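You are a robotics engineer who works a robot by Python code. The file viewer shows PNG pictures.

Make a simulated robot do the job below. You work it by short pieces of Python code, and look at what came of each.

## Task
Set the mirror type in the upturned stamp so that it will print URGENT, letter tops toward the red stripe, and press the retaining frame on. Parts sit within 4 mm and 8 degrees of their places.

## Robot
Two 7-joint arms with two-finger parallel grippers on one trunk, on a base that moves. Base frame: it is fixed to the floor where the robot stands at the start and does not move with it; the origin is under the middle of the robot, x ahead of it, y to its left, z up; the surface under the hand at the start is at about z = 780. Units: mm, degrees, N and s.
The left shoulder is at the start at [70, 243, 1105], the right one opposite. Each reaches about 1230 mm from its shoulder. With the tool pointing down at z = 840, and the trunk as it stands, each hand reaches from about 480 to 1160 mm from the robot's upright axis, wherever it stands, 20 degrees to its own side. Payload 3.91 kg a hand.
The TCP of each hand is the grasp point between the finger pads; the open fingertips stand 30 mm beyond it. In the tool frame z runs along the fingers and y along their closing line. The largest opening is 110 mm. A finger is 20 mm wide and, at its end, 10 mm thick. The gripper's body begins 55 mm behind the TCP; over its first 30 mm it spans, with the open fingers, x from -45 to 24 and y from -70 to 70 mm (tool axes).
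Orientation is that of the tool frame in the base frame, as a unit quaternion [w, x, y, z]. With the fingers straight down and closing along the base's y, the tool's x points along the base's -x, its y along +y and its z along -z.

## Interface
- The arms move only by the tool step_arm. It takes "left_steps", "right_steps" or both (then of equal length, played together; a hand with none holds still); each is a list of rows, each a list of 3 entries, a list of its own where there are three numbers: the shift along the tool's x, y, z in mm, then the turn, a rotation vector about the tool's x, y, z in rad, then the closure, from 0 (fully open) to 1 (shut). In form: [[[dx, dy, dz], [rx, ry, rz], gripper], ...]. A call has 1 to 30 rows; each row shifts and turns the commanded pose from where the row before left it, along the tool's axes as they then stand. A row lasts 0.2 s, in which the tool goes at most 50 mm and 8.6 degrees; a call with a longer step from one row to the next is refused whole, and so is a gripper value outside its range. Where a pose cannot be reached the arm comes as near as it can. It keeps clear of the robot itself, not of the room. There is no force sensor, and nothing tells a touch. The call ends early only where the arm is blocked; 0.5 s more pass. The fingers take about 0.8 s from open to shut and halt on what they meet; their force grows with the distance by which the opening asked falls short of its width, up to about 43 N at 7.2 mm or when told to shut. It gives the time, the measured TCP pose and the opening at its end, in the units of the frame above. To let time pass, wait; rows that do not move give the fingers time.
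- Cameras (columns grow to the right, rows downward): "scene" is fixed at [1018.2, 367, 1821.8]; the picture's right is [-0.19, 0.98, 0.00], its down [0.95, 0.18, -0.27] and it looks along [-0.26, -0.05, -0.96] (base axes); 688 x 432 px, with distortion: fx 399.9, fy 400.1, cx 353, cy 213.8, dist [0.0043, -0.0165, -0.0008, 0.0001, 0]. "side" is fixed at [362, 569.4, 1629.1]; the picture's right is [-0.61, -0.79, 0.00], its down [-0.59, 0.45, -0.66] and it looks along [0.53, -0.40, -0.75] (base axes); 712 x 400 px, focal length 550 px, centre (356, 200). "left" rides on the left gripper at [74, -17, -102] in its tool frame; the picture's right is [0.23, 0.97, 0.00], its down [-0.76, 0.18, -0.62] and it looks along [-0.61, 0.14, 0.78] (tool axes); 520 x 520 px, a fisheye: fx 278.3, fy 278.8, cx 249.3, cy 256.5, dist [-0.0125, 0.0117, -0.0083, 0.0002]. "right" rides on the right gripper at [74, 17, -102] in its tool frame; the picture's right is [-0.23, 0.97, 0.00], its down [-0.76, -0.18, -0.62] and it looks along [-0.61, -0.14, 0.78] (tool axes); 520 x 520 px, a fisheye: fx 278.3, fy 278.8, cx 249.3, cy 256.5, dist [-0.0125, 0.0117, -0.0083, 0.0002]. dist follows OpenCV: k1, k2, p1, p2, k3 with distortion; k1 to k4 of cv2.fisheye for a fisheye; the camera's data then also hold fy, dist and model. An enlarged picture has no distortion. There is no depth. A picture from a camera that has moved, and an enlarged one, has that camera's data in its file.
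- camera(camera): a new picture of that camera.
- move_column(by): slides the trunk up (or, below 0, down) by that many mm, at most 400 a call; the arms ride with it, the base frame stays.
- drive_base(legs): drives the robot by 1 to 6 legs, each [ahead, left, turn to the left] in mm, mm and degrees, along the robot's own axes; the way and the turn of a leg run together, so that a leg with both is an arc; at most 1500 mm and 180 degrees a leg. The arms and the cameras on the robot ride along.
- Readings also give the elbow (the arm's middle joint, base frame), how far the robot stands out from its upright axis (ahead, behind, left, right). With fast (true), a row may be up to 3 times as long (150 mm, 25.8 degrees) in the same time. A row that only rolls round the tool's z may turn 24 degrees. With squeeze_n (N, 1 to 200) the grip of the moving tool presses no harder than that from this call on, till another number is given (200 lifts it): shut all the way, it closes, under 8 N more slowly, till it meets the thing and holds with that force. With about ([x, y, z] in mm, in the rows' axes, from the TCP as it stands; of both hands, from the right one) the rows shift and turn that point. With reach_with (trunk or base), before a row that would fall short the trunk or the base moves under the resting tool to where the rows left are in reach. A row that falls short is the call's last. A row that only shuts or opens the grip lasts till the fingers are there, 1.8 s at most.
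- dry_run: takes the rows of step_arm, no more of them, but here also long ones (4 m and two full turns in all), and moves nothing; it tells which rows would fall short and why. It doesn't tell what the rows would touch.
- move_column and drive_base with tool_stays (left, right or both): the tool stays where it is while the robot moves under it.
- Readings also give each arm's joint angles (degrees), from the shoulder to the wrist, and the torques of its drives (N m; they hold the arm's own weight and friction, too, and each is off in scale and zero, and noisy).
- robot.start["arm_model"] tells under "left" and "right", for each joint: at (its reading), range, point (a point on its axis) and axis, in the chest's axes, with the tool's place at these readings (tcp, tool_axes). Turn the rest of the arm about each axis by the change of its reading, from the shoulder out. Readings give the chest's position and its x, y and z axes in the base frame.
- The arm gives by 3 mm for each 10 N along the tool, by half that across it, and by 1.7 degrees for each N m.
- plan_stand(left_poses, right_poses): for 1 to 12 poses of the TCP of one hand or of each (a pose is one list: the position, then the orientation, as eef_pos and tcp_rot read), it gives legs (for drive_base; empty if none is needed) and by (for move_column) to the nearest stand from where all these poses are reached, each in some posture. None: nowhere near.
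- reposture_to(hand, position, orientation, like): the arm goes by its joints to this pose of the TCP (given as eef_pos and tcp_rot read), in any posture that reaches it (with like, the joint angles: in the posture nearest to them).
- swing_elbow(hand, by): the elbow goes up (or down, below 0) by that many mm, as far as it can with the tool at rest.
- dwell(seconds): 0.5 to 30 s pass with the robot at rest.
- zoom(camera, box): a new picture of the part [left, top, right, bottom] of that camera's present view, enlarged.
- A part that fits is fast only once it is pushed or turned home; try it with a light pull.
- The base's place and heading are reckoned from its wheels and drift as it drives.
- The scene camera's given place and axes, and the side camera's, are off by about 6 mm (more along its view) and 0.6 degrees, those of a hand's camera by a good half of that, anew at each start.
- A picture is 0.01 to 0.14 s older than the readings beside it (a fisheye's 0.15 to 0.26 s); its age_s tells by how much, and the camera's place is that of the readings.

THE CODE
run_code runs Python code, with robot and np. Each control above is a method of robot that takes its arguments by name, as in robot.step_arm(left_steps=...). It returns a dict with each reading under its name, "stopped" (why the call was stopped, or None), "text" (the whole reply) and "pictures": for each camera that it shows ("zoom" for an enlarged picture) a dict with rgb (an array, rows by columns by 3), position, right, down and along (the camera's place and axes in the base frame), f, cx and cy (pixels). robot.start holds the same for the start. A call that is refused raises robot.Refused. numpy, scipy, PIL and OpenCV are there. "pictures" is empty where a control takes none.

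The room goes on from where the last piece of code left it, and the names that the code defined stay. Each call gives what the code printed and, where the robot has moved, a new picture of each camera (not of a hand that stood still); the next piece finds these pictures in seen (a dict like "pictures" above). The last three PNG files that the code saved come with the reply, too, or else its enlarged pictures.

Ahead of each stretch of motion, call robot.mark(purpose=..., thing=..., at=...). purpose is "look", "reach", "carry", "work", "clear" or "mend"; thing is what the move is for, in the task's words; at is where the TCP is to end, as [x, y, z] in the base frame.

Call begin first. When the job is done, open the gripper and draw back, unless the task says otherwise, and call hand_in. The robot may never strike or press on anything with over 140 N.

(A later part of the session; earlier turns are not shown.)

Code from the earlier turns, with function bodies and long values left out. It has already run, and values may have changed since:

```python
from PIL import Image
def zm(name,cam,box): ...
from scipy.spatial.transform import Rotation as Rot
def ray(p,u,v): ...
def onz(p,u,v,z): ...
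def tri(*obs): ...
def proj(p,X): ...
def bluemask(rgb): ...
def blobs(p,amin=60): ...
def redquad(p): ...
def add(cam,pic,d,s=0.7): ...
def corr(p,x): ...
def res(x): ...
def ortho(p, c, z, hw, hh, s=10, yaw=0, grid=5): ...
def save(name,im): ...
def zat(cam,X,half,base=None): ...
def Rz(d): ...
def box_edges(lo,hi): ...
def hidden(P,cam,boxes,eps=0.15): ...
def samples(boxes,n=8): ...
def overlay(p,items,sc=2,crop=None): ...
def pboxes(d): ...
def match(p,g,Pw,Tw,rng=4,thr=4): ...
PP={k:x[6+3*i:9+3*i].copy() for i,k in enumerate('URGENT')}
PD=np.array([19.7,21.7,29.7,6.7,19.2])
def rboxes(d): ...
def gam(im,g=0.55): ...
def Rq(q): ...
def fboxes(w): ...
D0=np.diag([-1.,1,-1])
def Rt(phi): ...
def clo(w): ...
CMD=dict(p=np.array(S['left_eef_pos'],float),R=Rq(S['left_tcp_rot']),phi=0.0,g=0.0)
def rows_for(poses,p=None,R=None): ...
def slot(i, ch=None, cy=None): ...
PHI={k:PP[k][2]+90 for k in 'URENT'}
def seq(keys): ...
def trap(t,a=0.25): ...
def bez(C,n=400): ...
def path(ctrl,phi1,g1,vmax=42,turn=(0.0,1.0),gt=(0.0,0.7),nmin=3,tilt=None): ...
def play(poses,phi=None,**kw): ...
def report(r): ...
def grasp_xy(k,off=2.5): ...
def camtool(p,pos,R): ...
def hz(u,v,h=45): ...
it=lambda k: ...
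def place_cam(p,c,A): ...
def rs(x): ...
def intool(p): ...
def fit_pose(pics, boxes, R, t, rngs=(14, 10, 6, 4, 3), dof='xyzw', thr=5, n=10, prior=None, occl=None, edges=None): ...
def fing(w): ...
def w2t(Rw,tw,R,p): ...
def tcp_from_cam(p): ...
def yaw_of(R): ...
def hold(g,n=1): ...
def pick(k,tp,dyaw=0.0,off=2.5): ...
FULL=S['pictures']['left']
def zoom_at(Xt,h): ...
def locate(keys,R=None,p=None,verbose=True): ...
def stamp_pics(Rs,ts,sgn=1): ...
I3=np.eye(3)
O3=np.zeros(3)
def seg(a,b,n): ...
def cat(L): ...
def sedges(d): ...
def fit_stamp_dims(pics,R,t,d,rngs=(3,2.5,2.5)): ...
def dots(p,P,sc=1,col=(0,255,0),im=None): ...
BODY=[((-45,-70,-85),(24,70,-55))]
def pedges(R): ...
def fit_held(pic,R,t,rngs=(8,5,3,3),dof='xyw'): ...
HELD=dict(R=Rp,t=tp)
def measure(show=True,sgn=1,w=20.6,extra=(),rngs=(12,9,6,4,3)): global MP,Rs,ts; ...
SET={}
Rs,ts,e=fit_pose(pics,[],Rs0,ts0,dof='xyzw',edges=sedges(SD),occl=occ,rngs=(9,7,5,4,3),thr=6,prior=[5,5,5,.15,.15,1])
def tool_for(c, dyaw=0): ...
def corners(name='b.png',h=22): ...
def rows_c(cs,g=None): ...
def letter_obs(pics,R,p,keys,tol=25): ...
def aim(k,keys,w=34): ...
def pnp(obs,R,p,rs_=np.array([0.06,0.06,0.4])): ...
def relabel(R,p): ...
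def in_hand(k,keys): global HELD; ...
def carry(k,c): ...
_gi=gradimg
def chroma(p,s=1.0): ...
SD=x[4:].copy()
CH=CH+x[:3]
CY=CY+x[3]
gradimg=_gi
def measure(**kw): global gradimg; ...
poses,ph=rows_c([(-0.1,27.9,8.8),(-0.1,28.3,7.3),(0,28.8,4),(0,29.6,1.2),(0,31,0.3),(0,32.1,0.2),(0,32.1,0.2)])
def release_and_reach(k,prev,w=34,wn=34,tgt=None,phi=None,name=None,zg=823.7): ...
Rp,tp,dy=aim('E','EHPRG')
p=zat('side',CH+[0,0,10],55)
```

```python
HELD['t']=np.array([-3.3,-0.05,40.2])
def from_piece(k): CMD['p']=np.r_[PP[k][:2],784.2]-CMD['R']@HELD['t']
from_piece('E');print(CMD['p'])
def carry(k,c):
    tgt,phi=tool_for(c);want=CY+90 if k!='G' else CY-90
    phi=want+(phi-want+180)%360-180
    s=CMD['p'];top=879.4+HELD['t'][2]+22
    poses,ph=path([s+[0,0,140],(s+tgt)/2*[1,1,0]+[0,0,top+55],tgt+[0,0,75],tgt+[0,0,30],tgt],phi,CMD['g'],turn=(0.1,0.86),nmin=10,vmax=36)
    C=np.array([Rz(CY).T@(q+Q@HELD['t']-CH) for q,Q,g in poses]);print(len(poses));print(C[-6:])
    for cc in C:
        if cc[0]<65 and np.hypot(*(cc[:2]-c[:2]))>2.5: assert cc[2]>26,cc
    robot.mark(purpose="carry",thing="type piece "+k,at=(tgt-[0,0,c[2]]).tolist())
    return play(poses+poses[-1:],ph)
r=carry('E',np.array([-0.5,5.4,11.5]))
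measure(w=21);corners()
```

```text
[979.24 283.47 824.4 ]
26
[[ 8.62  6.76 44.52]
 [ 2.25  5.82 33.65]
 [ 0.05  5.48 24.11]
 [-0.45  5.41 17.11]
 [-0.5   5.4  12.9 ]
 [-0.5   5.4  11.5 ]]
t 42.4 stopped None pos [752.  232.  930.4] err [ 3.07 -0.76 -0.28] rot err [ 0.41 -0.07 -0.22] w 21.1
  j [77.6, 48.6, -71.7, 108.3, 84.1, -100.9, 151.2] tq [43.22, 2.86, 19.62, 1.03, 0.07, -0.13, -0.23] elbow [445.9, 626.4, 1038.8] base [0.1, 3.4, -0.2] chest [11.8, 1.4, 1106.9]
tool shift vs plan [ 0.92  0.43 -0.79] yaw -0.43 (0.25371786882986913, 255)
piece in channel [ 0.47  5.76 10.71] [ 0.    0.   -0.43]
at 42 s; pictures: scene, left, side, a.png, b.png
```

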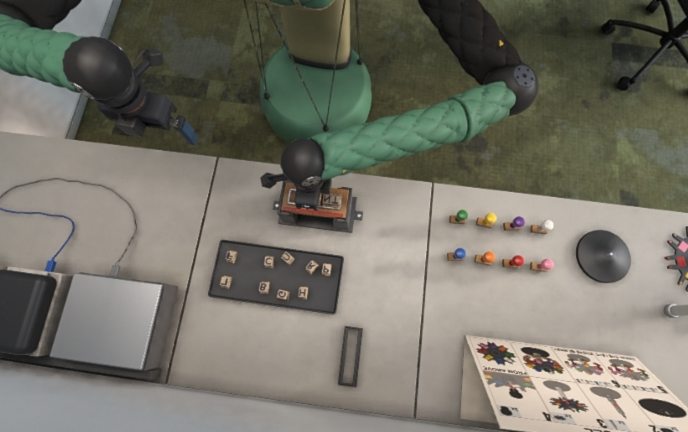

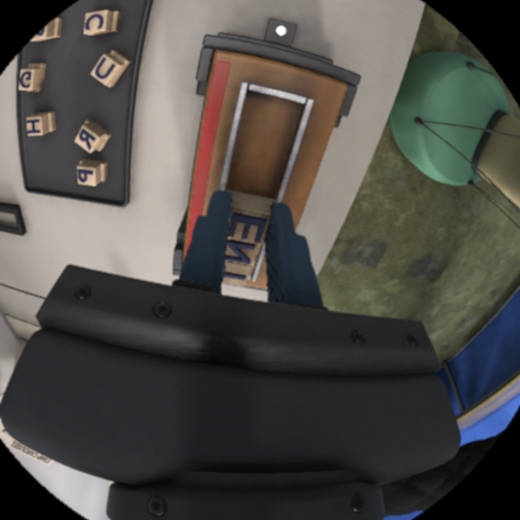

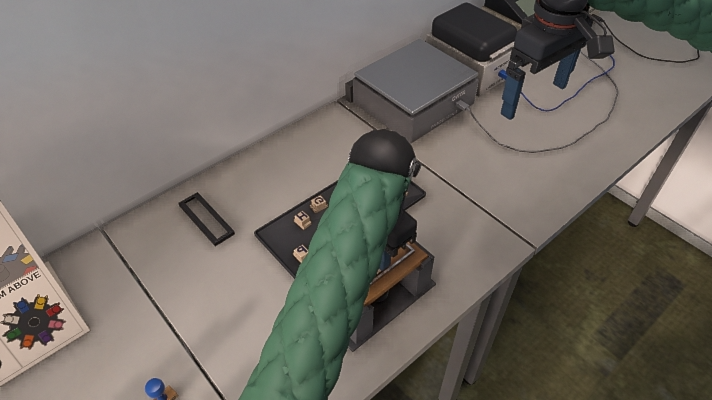

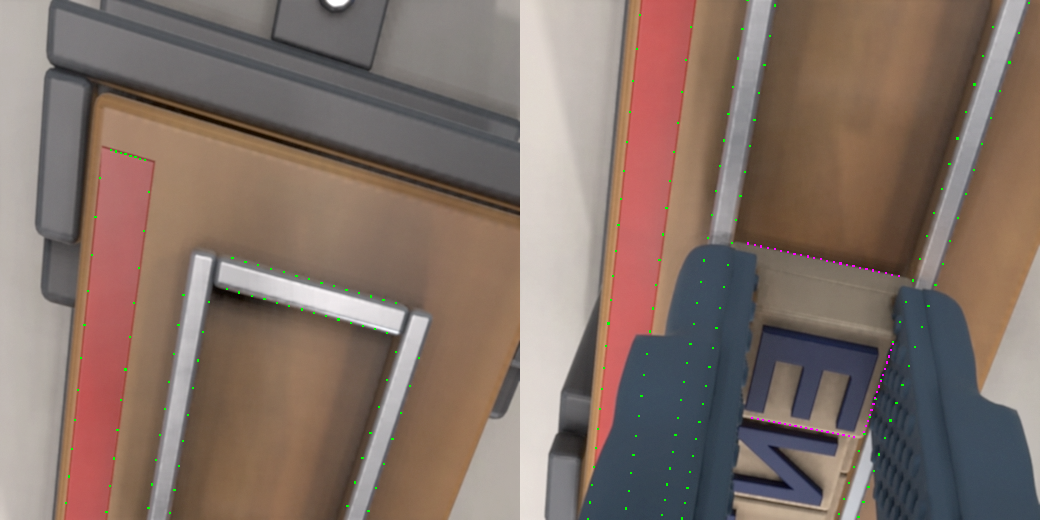

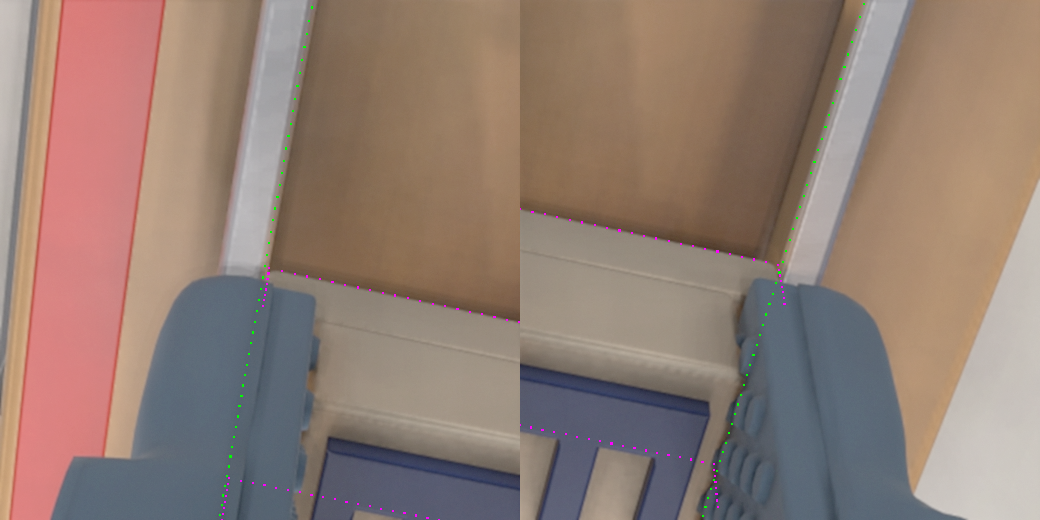

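```python
def insert(y0,y1,x=-0.2,z0=9.3):
    poses,ph=rows_c([(x,y0+0.3*(y1-y0)*0.5,z0),(x,y0+0.3*(y1-y0),7.3),(x/2,y0+0.42*(y1-y0),4),(0,y0+0.6*(y1-y0),1.2),(0,y0+0.82*(y1-y0),0.3),(0,y1,0.2),(0,y1,0.2)])
    return play(poses,ph)
r=insert(5.8,12.2)
measure(w=21,rngs=(8,5,3,3));corners()
```

```text
t 43.8 stopped None pos [752.1 237.1 918.5] err [ 3.12 -2.48 -0.88] rot err [ 0.08 -0.08  0.27] w 21.1
  j [76.7, 49.3, -71.8, 108.3, 83.6, -100.1, 151.0] tq [41.37, 5.16, 18.18, 0.13, 0.07, -0.44, -0.36] elbow [445.0, 628.4, 1032.4] base [0.1, 3.4, -0.2] chest [11.5, 1.2, 1106.9]
tool shift vs plan [-0.06 -0.   -0.77] yaw 0.03 (0.25012574818767985, 204)
piece in channel [-0.06 12.2  -0.57] [0.   0.   0.03]
at 44 s; pictures: scene, left, side, a.png, b.png
```

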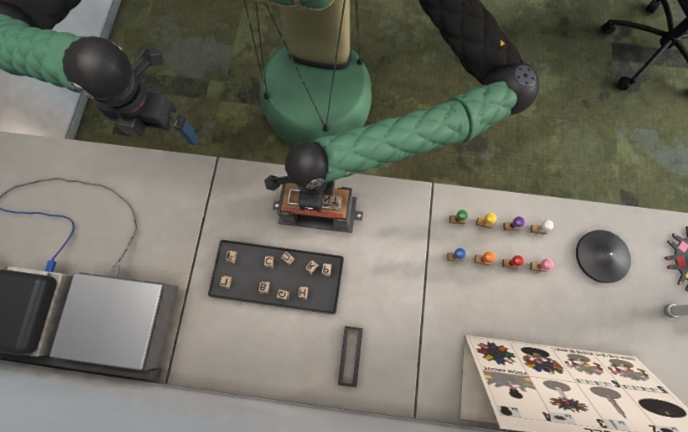

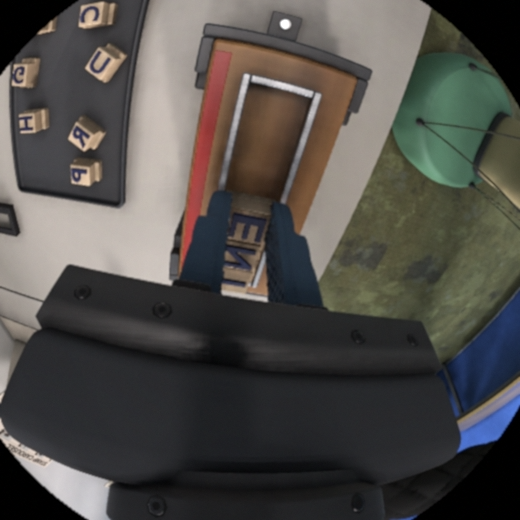

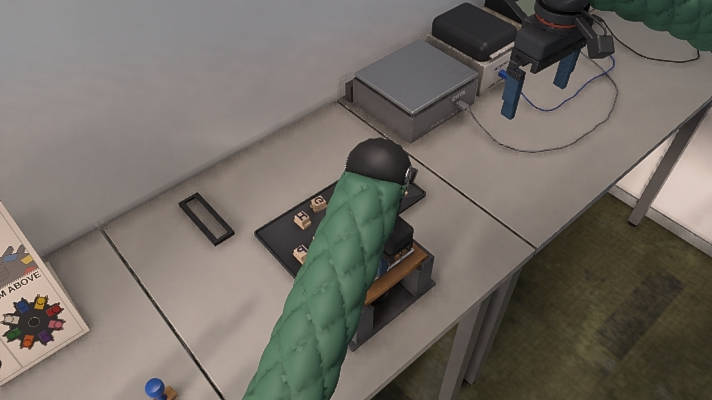

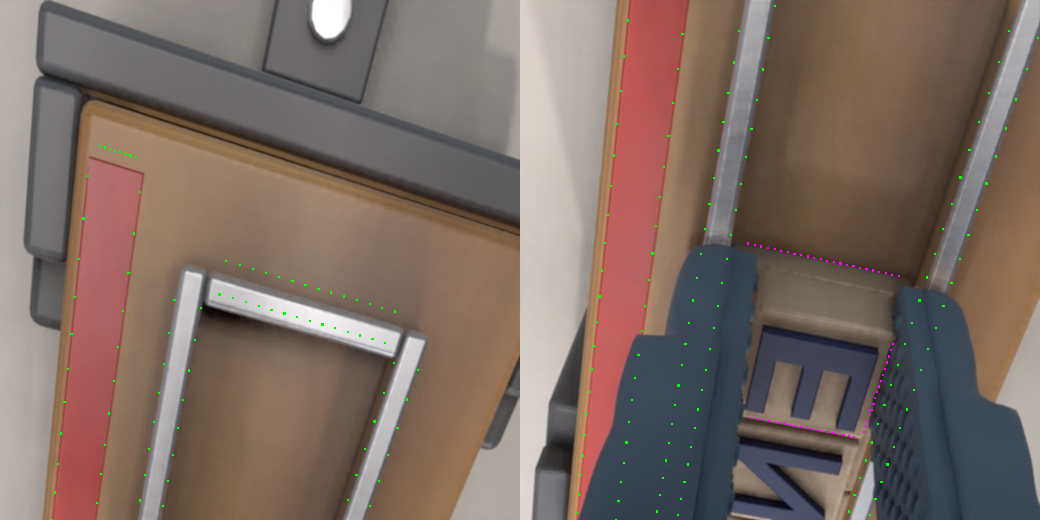

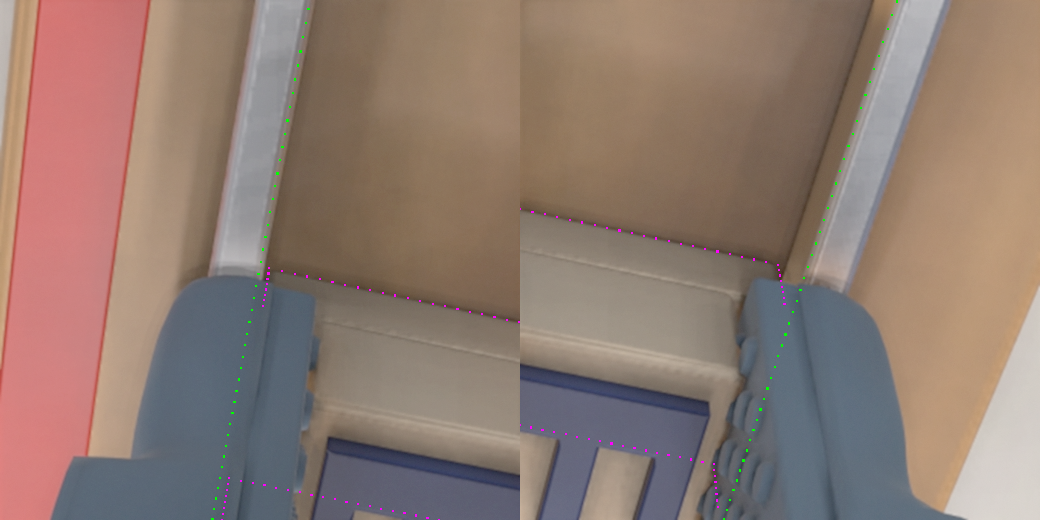

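```python
measure(w=21,rngs=(22,14,8,5,3,3))
p=hz(245,245,25);save('b.png',gam(np.array(Image.fromarray(p['rgb']).resize((900,900),Image.BICUBIC)),0.7))
```

```text
tool shift vs plan [ 0.07 -1.55  0.04] yaw 0.03 (0.2535560505815708, 235)
piece in channel [-0.1  10.65 -0.52] [0.   0.   0.06]
at 44 s; pictures: a.png, b.png
```

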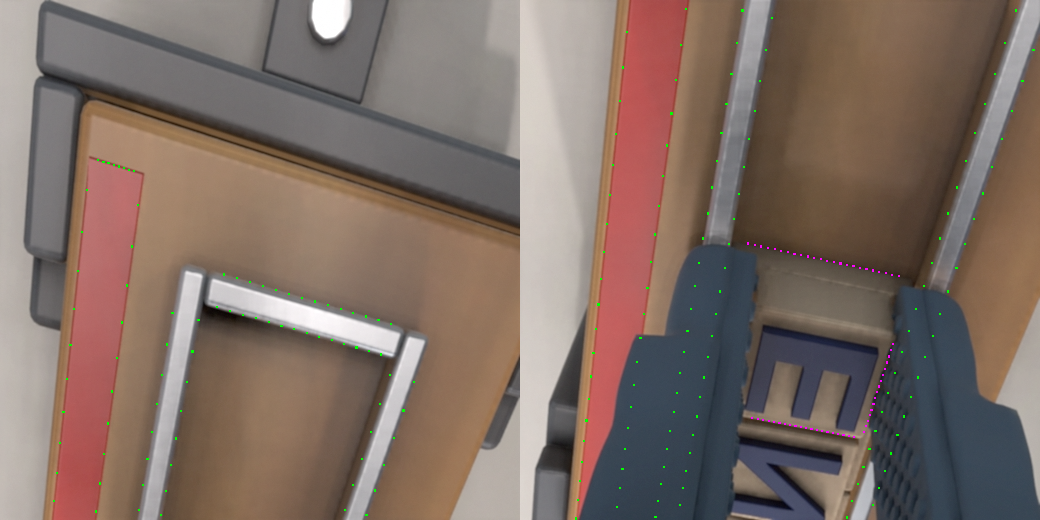

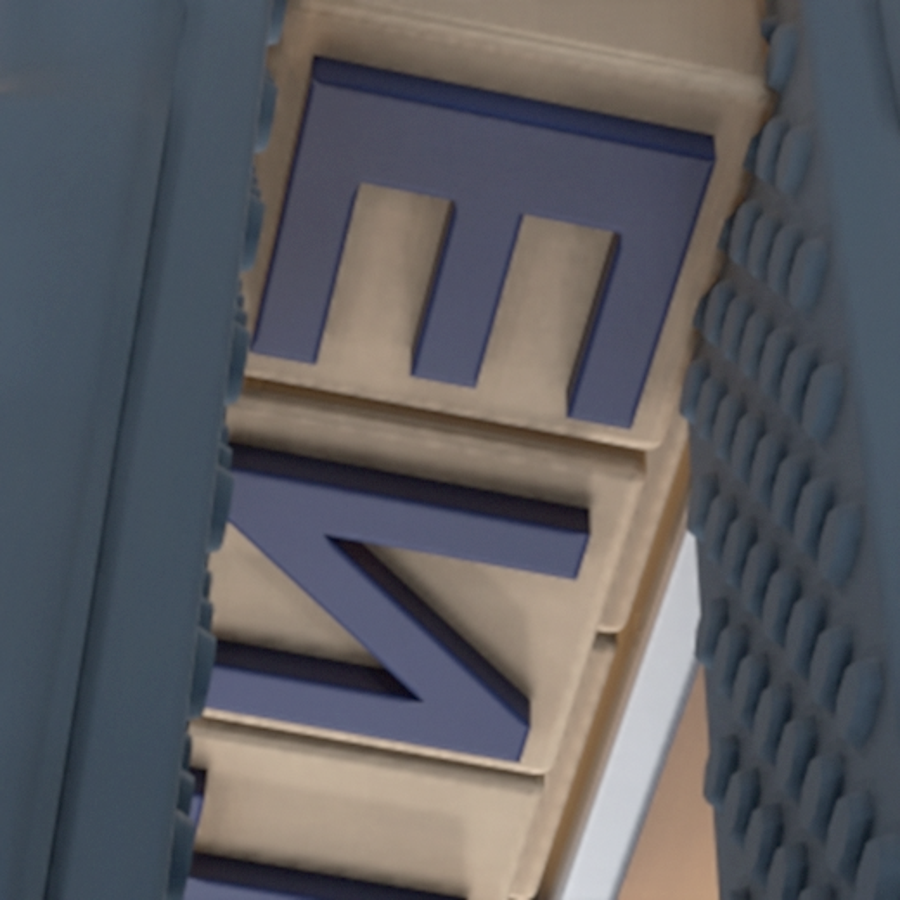

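```python
poses,ph=rows_c([(0,11.3,0.2),(0,12.1,0.2)])
r=play(poses,ph)
SET['E']=11.4
r=release_and_reach('G','E')
Rp,tp,dy=aim('G','GHRUCBP')
```

```text
t 44.3 stopped None pos [752.1 237.5 918.6] err [ 3.12 -1.98 -0.78] rot err [0.   0.   0.27] w 21.1
  j [76.7, 49.4, -71.7, 108.3, 83.6, -100.1, 150.9] tq [42.41, 7.49, 19.64, 0.4, -0.19, -1.03, -0.31] elbow [440.3, 629.9, 1032.6] base [0.1, 3.4, -0.2] chest [11.8, 1.0, 1106.8]
t 45.2 stopped None pos [751.9 239.6 919.5] err [2.92 0.12 0.12] rot err [-0.16 -0.01  0.19] w 33.6
  j [76.6, 49.5, -71.7, 108.3, 83.7, -100.0, 150.8] tq [43.3, 3.55, 19.07, 0.69, 0.11, -0.32, -0.3] elbow [439.5, 632.4, 1031.4] base [0.1, 3.4, -0.2] chest [11.7, 1.4, 1106.9]
t 50.1 stopped None pos [989.7 195.9 862.4] err [2.9  3.83 0.4 ] rot err [ 0.34 -0.23  0.29] w 33.6
  j [80.8, 28.4, -78.6, 67.0, 78.9, -92.7, 35.7] tq [56.49, -0.07, 17.71, 2.06, 0.28, -0.15, -0.23] elbow [557.8, 468.1, 1042.7] base [0.1, 3.4, -0.2] chest [12.9, -0.5, 1114.5]
letters ['G', 'H', 'R', 'U', 'C', 'B', 'P'] shift [ 0.63  3.32 -0.    0.    0.    0.09] res [-0.12 -1.01  0.64  0.13 -0.46 -0.19  0.5   0.91 -0.55  0.21 -0.42 -0.01  0.52  0.12]
by letters [ 3.03 -3.34 77.8 ] by edges [ 2.69 -3.45 77.8 ] dyaw 0.17 (0.37796654868001867, 157)
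at 50 s; pictures: scene, left, side, a.png
```

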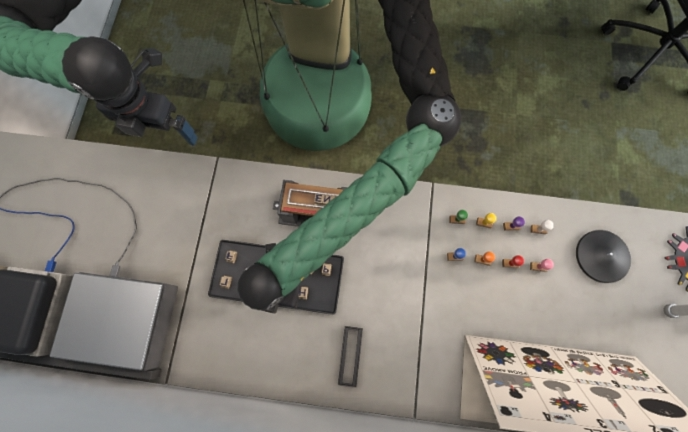

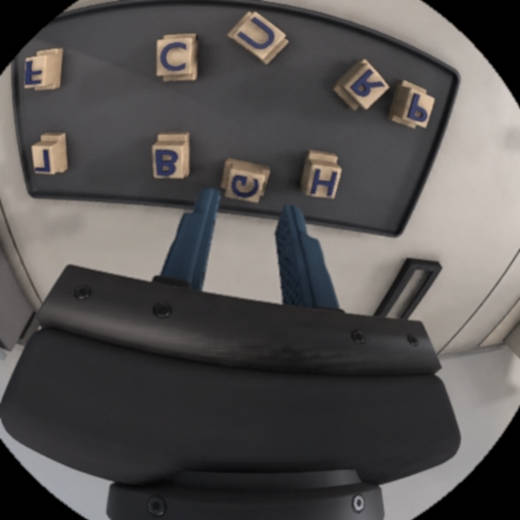

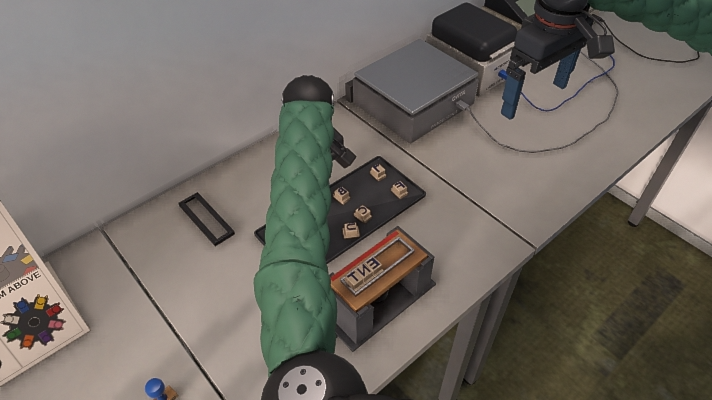

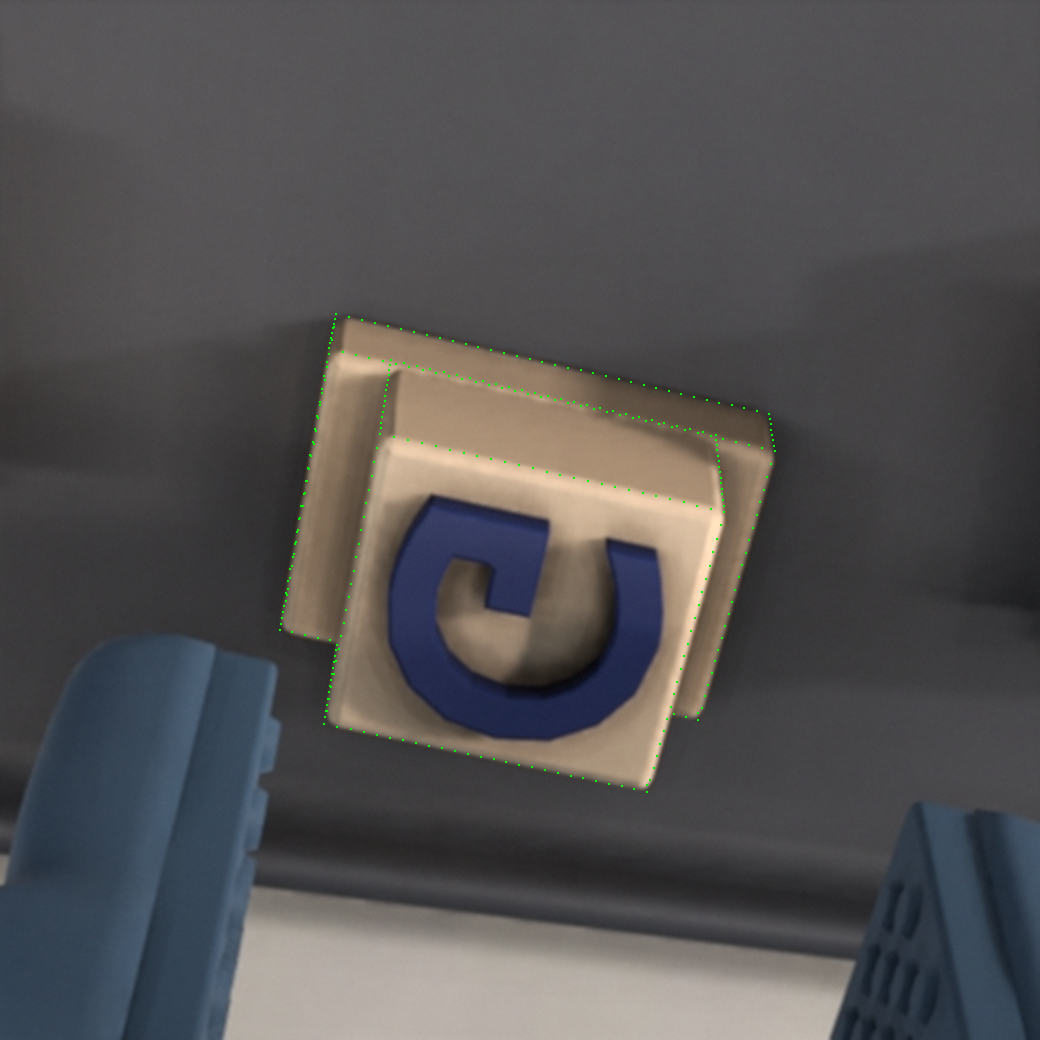

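```python
r=pick('G',tp,dy)
in_hand('G','HRUCBP')
def check_side(name='b.png'):
    p=zat('side',CH+[0,0,10],55);out={}
    for k,y in SET.items():
        occ=[(pboxes(PD),Rz(CY),CH+Rz(CY)@np.array([0,yy,0.4])) for kk,yy in SET.items() if kk!=k]
        w,hl,fl,fh,H=PD
        E=cat([seg((-9,s*w/2,H),(9,s*w/2,H),12) for s in (1,-1)]+[seg((s*hl/2,-8,H),(s*hl/2,8,H),12) for s in (1,-1)])
        R_,t_,e=fit_pose([p],[],Rz(CY),CH+Rz(CY)@np.array([0,y,0.4]),dof='xyw',edges=E,rngs=(4,3,2.5),thr=3)
        out[k]=(R_,t_);print(k,Rz(CY).T@(t_-CH),round(yaw_of(R_@D0)-CY,2),e)
    save(name,np.array(Image.fromarray(p['rgb']).resize((1424,800),Image.BICUBIC)))
check_side()
```

```text
t 52.0 stopped None pos [988.3 191.  824.7] err [ 1.16 -0.96  1.  ] rot err [ 0.23 -0.23 -0.09] w 20.8
  j [78.5, 27.8, -78.7, 66.1, 77.5, -90.8, 35.5] tq [56.59, 1.21, 17.83, 2.61, 0.28, -0.24, -0.32] elbow [555.4, 464.4, 1025.0] base [0.1, 3.4, -0.2] chest [12.8, -0.6, 1114.5]
letters ['H', 'R', 'U', 'C', 'B', 'P'] shift [ 0.08  0.55  0.51  0.   -0.   -0.15] res [ 0.46 -0.13 -0.55 -0.38  0.83  1.27 -0.45  0.09 -0.68 -0.49  0.5   0.1 ]
by letters [ 2.91 -0.45 40.01] by edges [ 2.17  0.04 40.01] yaw in hand -0.15 (0.4766138635766645, 63)
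T [-0.32 51.29  0.4 ] -0.23 (1.0578415755739314, 48)
N [-0.11 32.23  0.4 ] 1.39 (0.6475494345771107, 46)
E [-0.41 12.22  0.4 ] 0.39 (0.9212556935563884, 48)
at 52 s; pictures: scene, left, side, a.png, b.png
```

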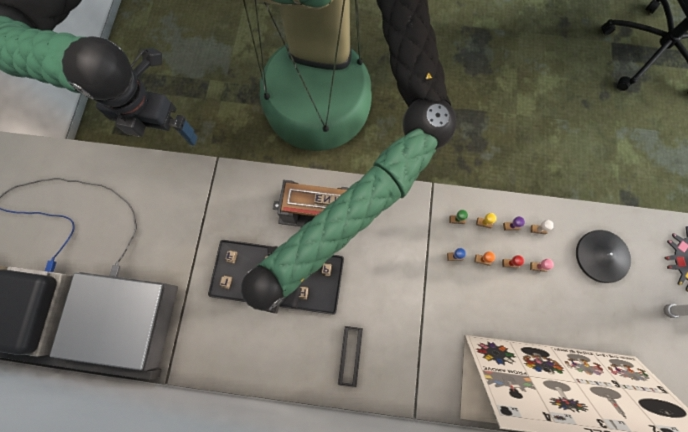

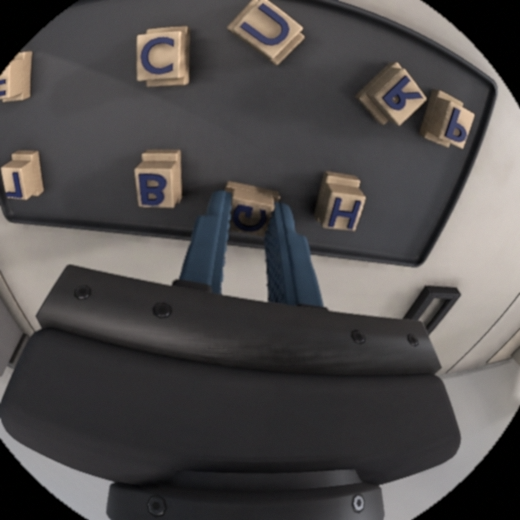

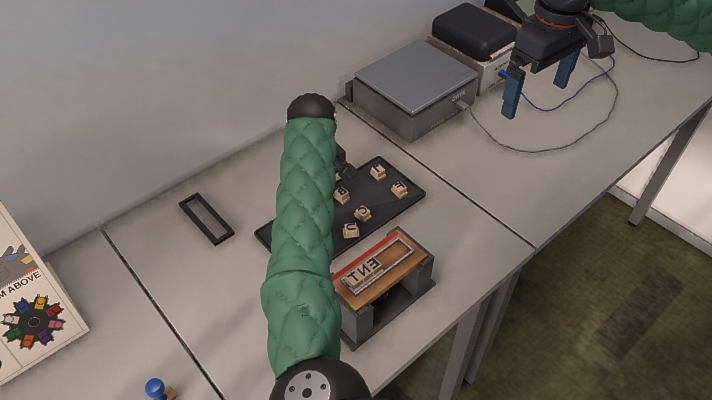

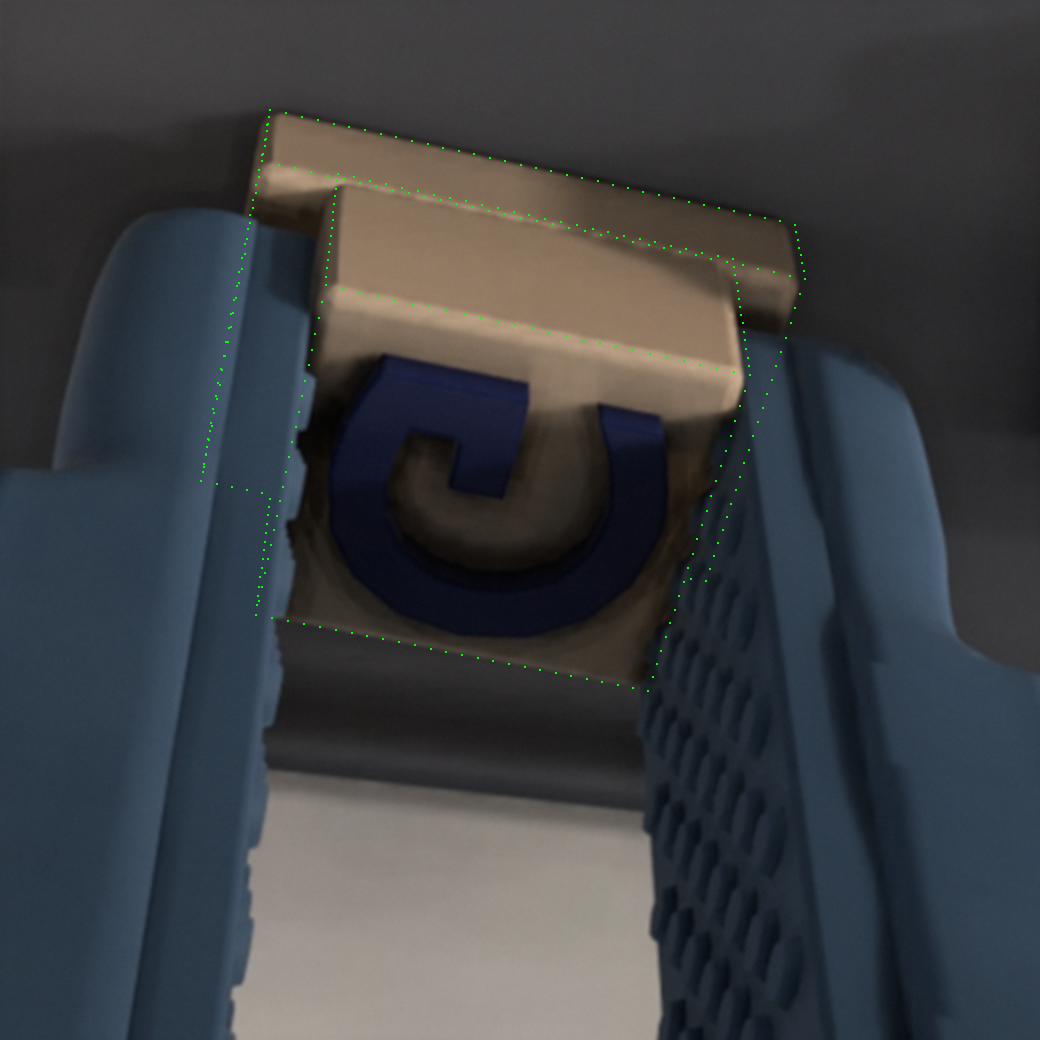

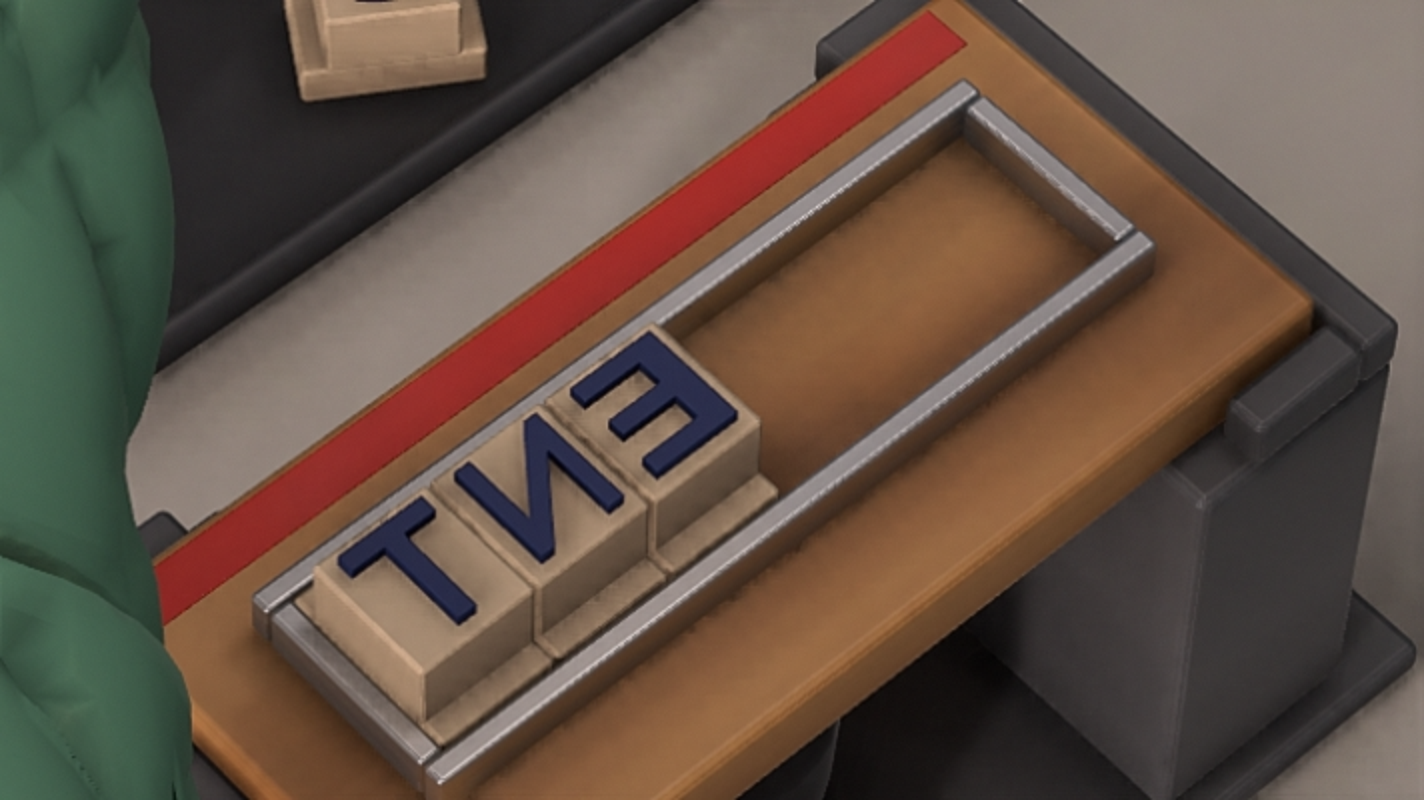

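```python
HELD['t']=np.array([2.15,-0.03,40.1])
r=carry('G',np.array([-0.8,-14.4,12.0]))
measure(w=21,sgn=-1,rngs=(22,14,8,5,3,3));corners()
```

```text
16
[[ 56.82 -23.69  63.11]
 [ 28.22 -19.05  58.  ]
 [  7.23 -15.68  43.79]
 [  0.08 -14.54  26.86]
 [ -0.78 -14.4   15.73]
 [ -0.8  -14.4   12.  ]]
t 56.1 stopped None pos [751.9 211.8 929.2] err [ 1.96 -2.34 -1.88] rot err [ 0.33 -0.15  0.5 ] w 20.8
  j [81.4, 47.7, -77.4, 108.1, 85.7, -97.6, -26.4] tq [43.98, 1.95, 19.72, -0.12, 0.18, -0.36, -0.25] elbow [459.5, 619.6, 1064.8] base [0.1, 3.4, -0.2] chest [11.1, 0.7, 1115.1]
tool shift vs plan [-0.07 -1.12 -0.6 ] yaw 0.31 (0.4103964340457018, 297)
piece in channel [ -0.95 -15.52  11.4 ] [0.   0.   0.31]
at 56 s; pictures: scene, left, side, a.png, b.png
```

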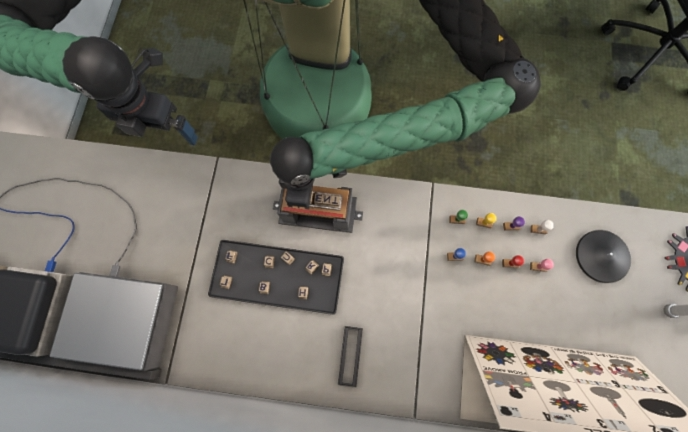

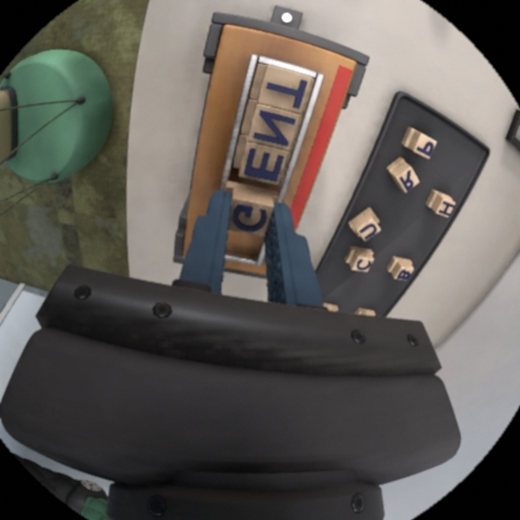

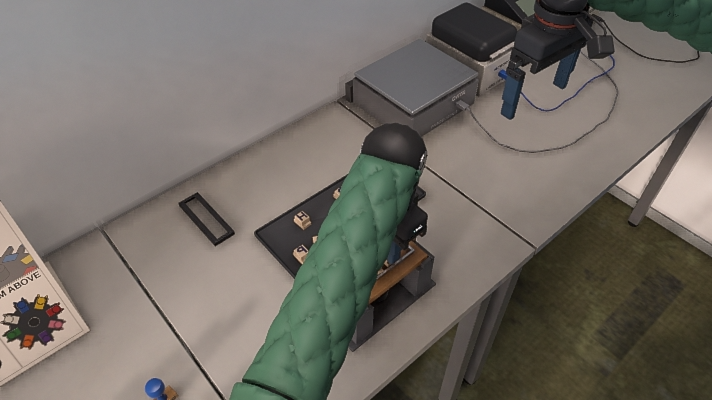

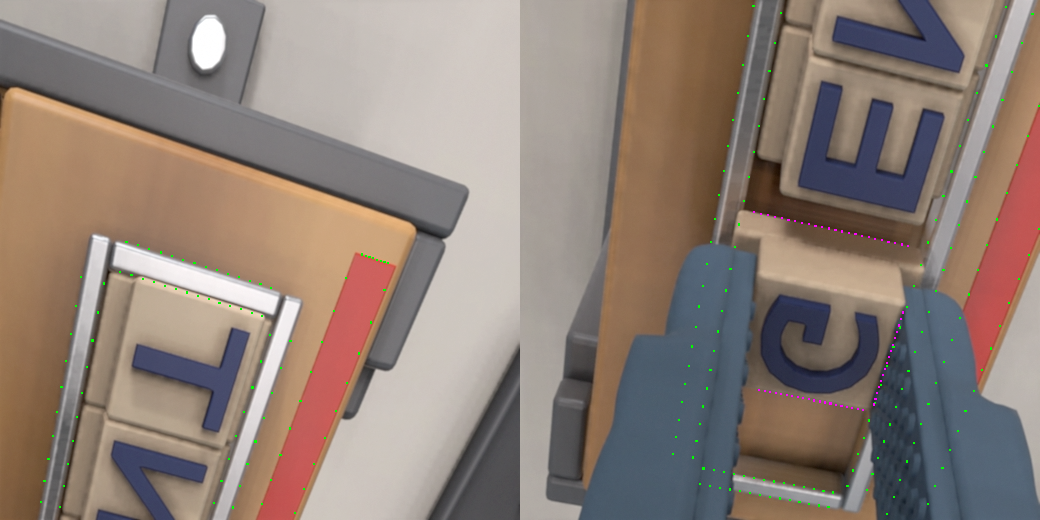

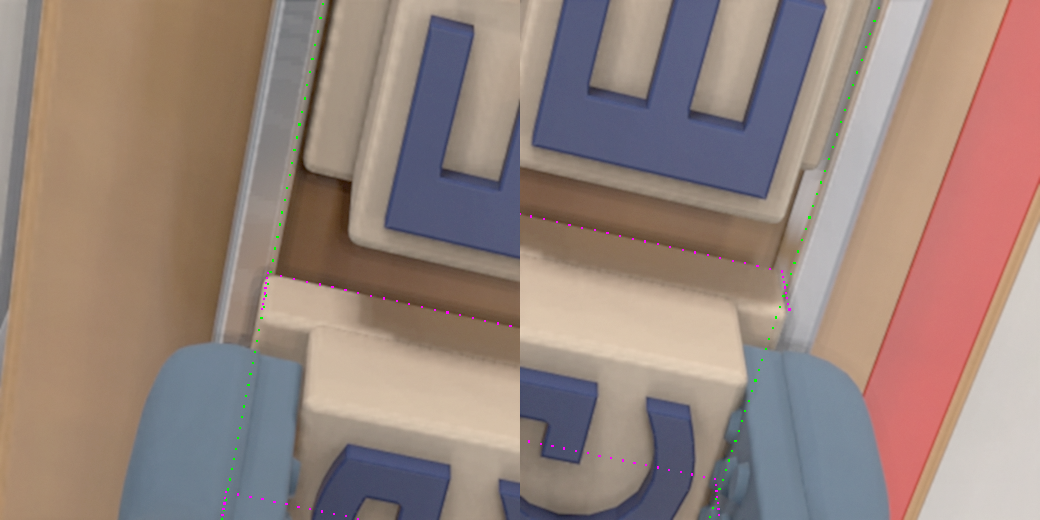

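```python
def check_hand(keys):
    w,hl,fl,fh,H=PD
    E=cat([seg((-9,s*w/2,H),(9,s*w/2,H),12) for s in (1,-1)]+[seg((s*hl/2,-8,H),(s*hl/2,8,H),12) for s in (1,-1)])
    ims=[]
    for k in keys:
        t0=ts+Rs@np.array([0,SET[k],0.3]);p=intool(zoom_at(t0+[0,0,-19],40))
        R_,t_,e=fit_pose([p],[],Rs,t0,dof='xyw',edges=E,rngs=(10,6,4,3),thr=2)
        print(k,Rs.T@(t_-ts),np.degrees(Rot.from_matrix(Rs.T@R_).as_rotvec())[2].round(2),e)
        ims.append(dots(p,E[0]@R_.T+t_))
    save('c.png',np.hstack(ims))
check_hand('TNE')
poses,ph=rows_c([(-0.2,-14,10),(0.2,-12.5,8.7),(0.2,-12.5,8.7)])
r=play(poses,ph)
measure(w=21,sgn=-1,rngs=(16,10,5,3,3));corners()
```

```text
T [ 0.04 51.12  0.3 ] 0.46 (0.7567097048247277, 48)
N [ 0.05 31.18  0.3 ] 0.31 (0.5291430167525146, 48)
E [-0.   11.42  0.3 ] 0.31 (1.3856241478325086, 48)
t 56.8 stopped None pos [753.6 213.3 927.6] err [ 2.79 -2.8  -0.18] rot err [ 0.16  0.01 -0.15] w 20.8
  j [81.3, 47.9, -77.4, 108.0, 85.7, -97.4, -27.3] tq [43.81, 1.82, 20.12, -0.04, 0.2, -0.17, -0.28] elbow [456.6, 617.9, 1059.1] base [0.1, 3.4, -0.2] chest [11.1, 0.7, 1115.1]
tool shift vs plan [-0.19  1.41 -0.47] yaw -0.25 (0.25946366771181295, 205)
piece in channel [  0.11 -11.08   8.23] [ 0.    0.   -0.25]
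at 57 s; pictures: scene, left, side, c.png, a.png, b.png
```

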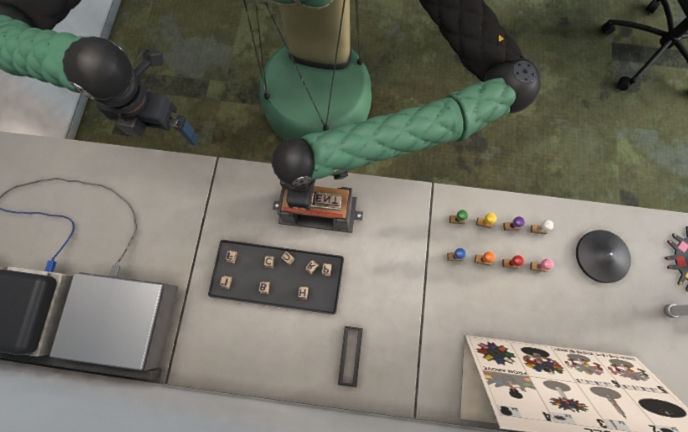

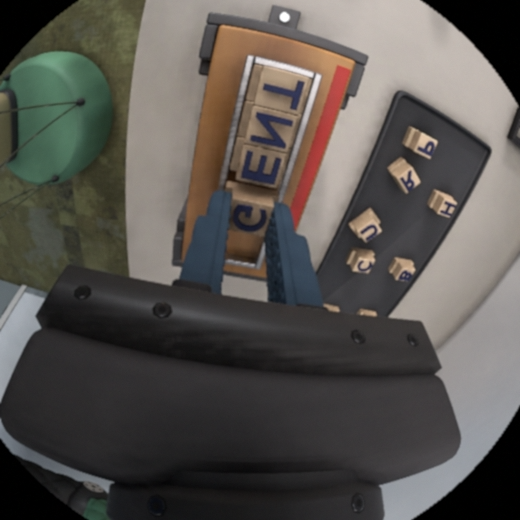

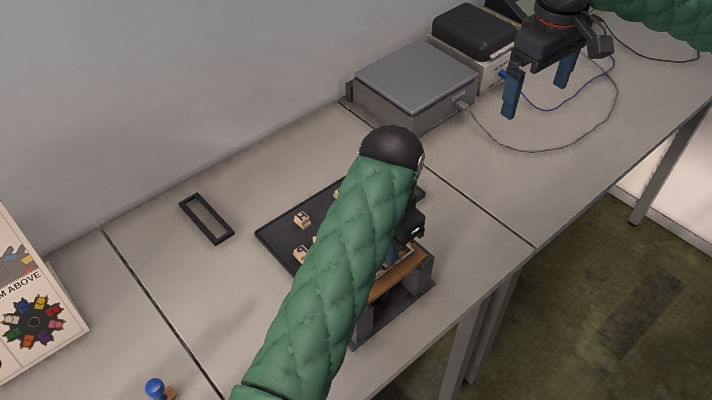

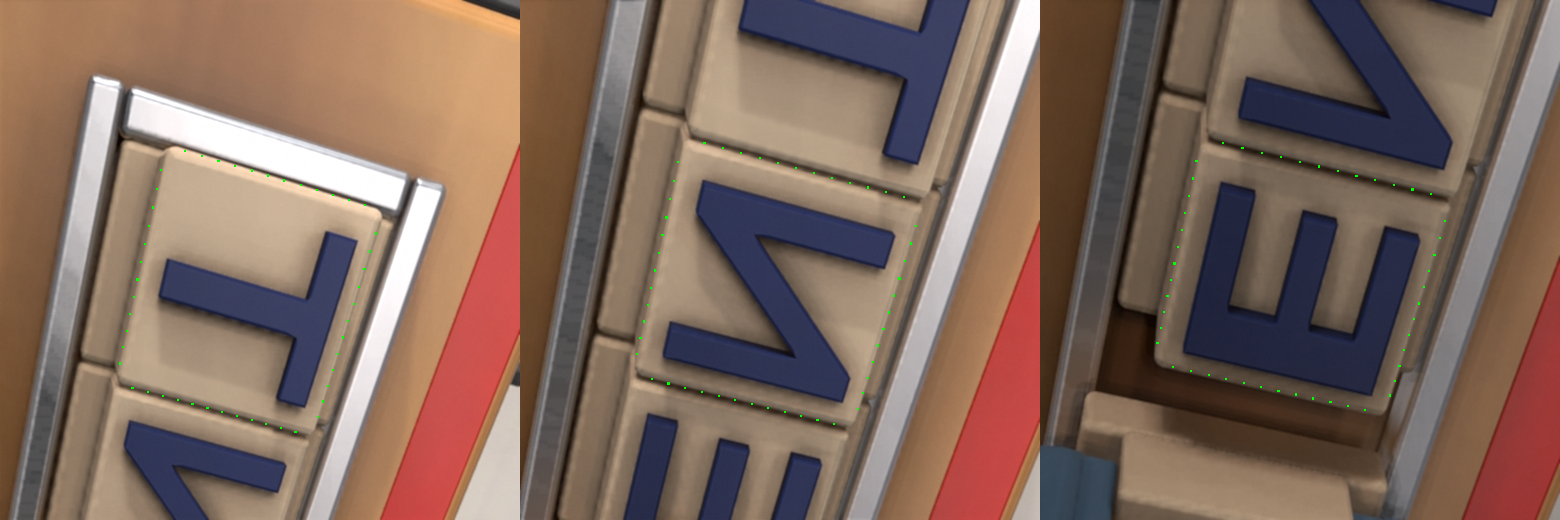

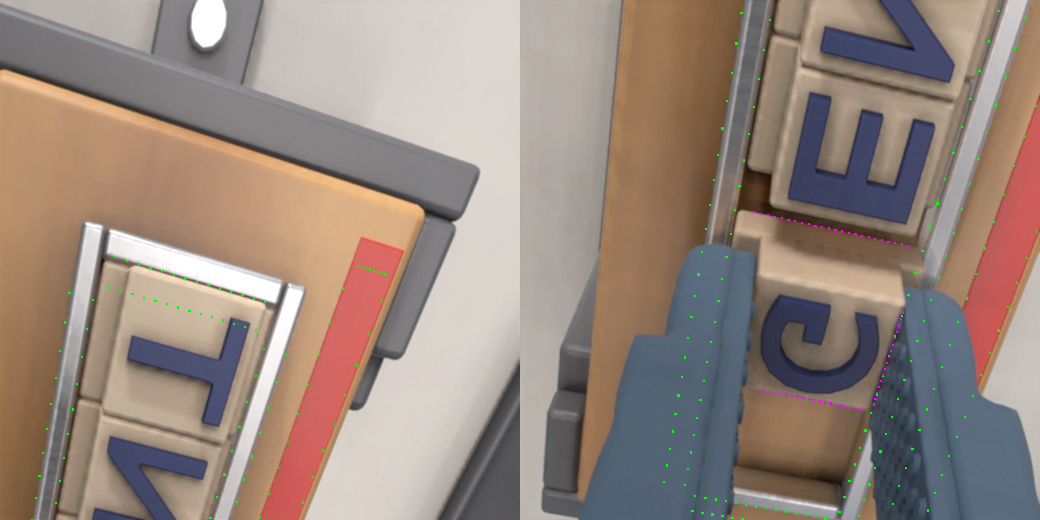

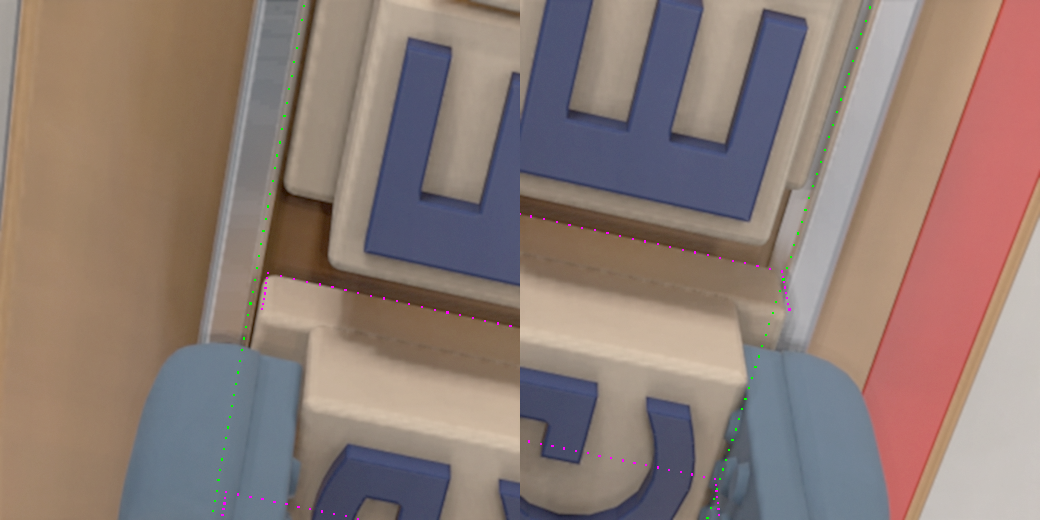

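```python
def measure(w=21,sgn=1,extra=None,show=True,rngs=(9,6,4,3),ys=(-4,-2.7,-1.3,0,1.3,2.7,4)):
    global Rs,ts,MP,gradimg
    Rs0,ts0=w2t(Rz(CY),CH,CMD['R'],CMD['p']);MP=[]
    for y in np.arange(-60,75,33)*sgn:
        Xt=ts0+Rs0@np.array([8,y,7]);u,v=proj(intool(FULL),Xt)[0]
        if v<190:
            p=zoom_at(Xt,58)
            if p is not None: MP.append(p)
    MP.append(hz(240,200,68));pics=[intool(p) for p in MP]
    held=[(pboxes(PD),HELD['R'],HELD['t'])] if extra is None else list(extra)
    occ=[(fing(w),I3,O3),(BODY,I3,O3)]+[(pboxes(PD)[1:],Rs0,ts0+Rs0@np.array([0,y,0])) for y in SET.values()]+held
    CHR={id(p):chroma(p) for p in pics};gradimg=lambda p,s=1:CHR[id(p)]
    best=None;P,T=sedges(SD)
    try:
        for dy in ys:
            R_,t_,e=fit_pose(pics,[],Rs0,ts0+Rs0@np.array([0,dy,0]),dof='xyzw',edges=(P,T),occl=occ,rngs=rngs,thr=6,prior=[5,5,5,.15,.15,1])
            sc=0
            for p in pics:
                Pw=P@R_.T+t_;vis=np.ones(len(P),bool)
                for ob,oR,ot in occ: vis&=~hidden((Pw-ot)@oR,oR.T@(p['position']-ot),ob,-0.6)
                q,nn,ok,gm=match(p,CHR[id(p)],Pw,T@R_.T,3,6);sc+=(vis&ok).sum()
            if best is None or sc>best[0]: best=(sc,R_,t_,e)
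    finally: gradimg=_gi
    sc,Rs,ts,e=best
    Rw=Rz(CY)@Rs.T;pw=CH-Rw@ts
    print('tool shift vs plan',pw-CMD['p'],'yaw',round((yaw_of(Rw)-CMD['phi']+180)%360-180,2),e,sc)
    relabel(Rw,pw)
    print('held thing in channel',Rs.T@(HELD['t']-ts),np.degrees(Rot.from_matrix(Rs.T@HELD['R']).as_rotvec()))
    if show:
        ims=[dots(p,pedges(HELD['R'])[0]@HELD['R'].T+HELD['t'],1,(255,0,255),dots(p,P@Rs.T+ts)) for p in (pics[0],pics[-1])]
        save('a.png',gam(np.hstack(ims),0.8))
measure(sgn=-1);corners()
```

```text
tool shift vs plan [ 0.17 -3.59  0.3 ] yaw -0.0 (0.29277154881270134, 232) 221
held thing in channel [  0.05 -14.67   8.54] [ 0.    0.   -0.25]
at 57 s; pictures: a.png, b.png
```

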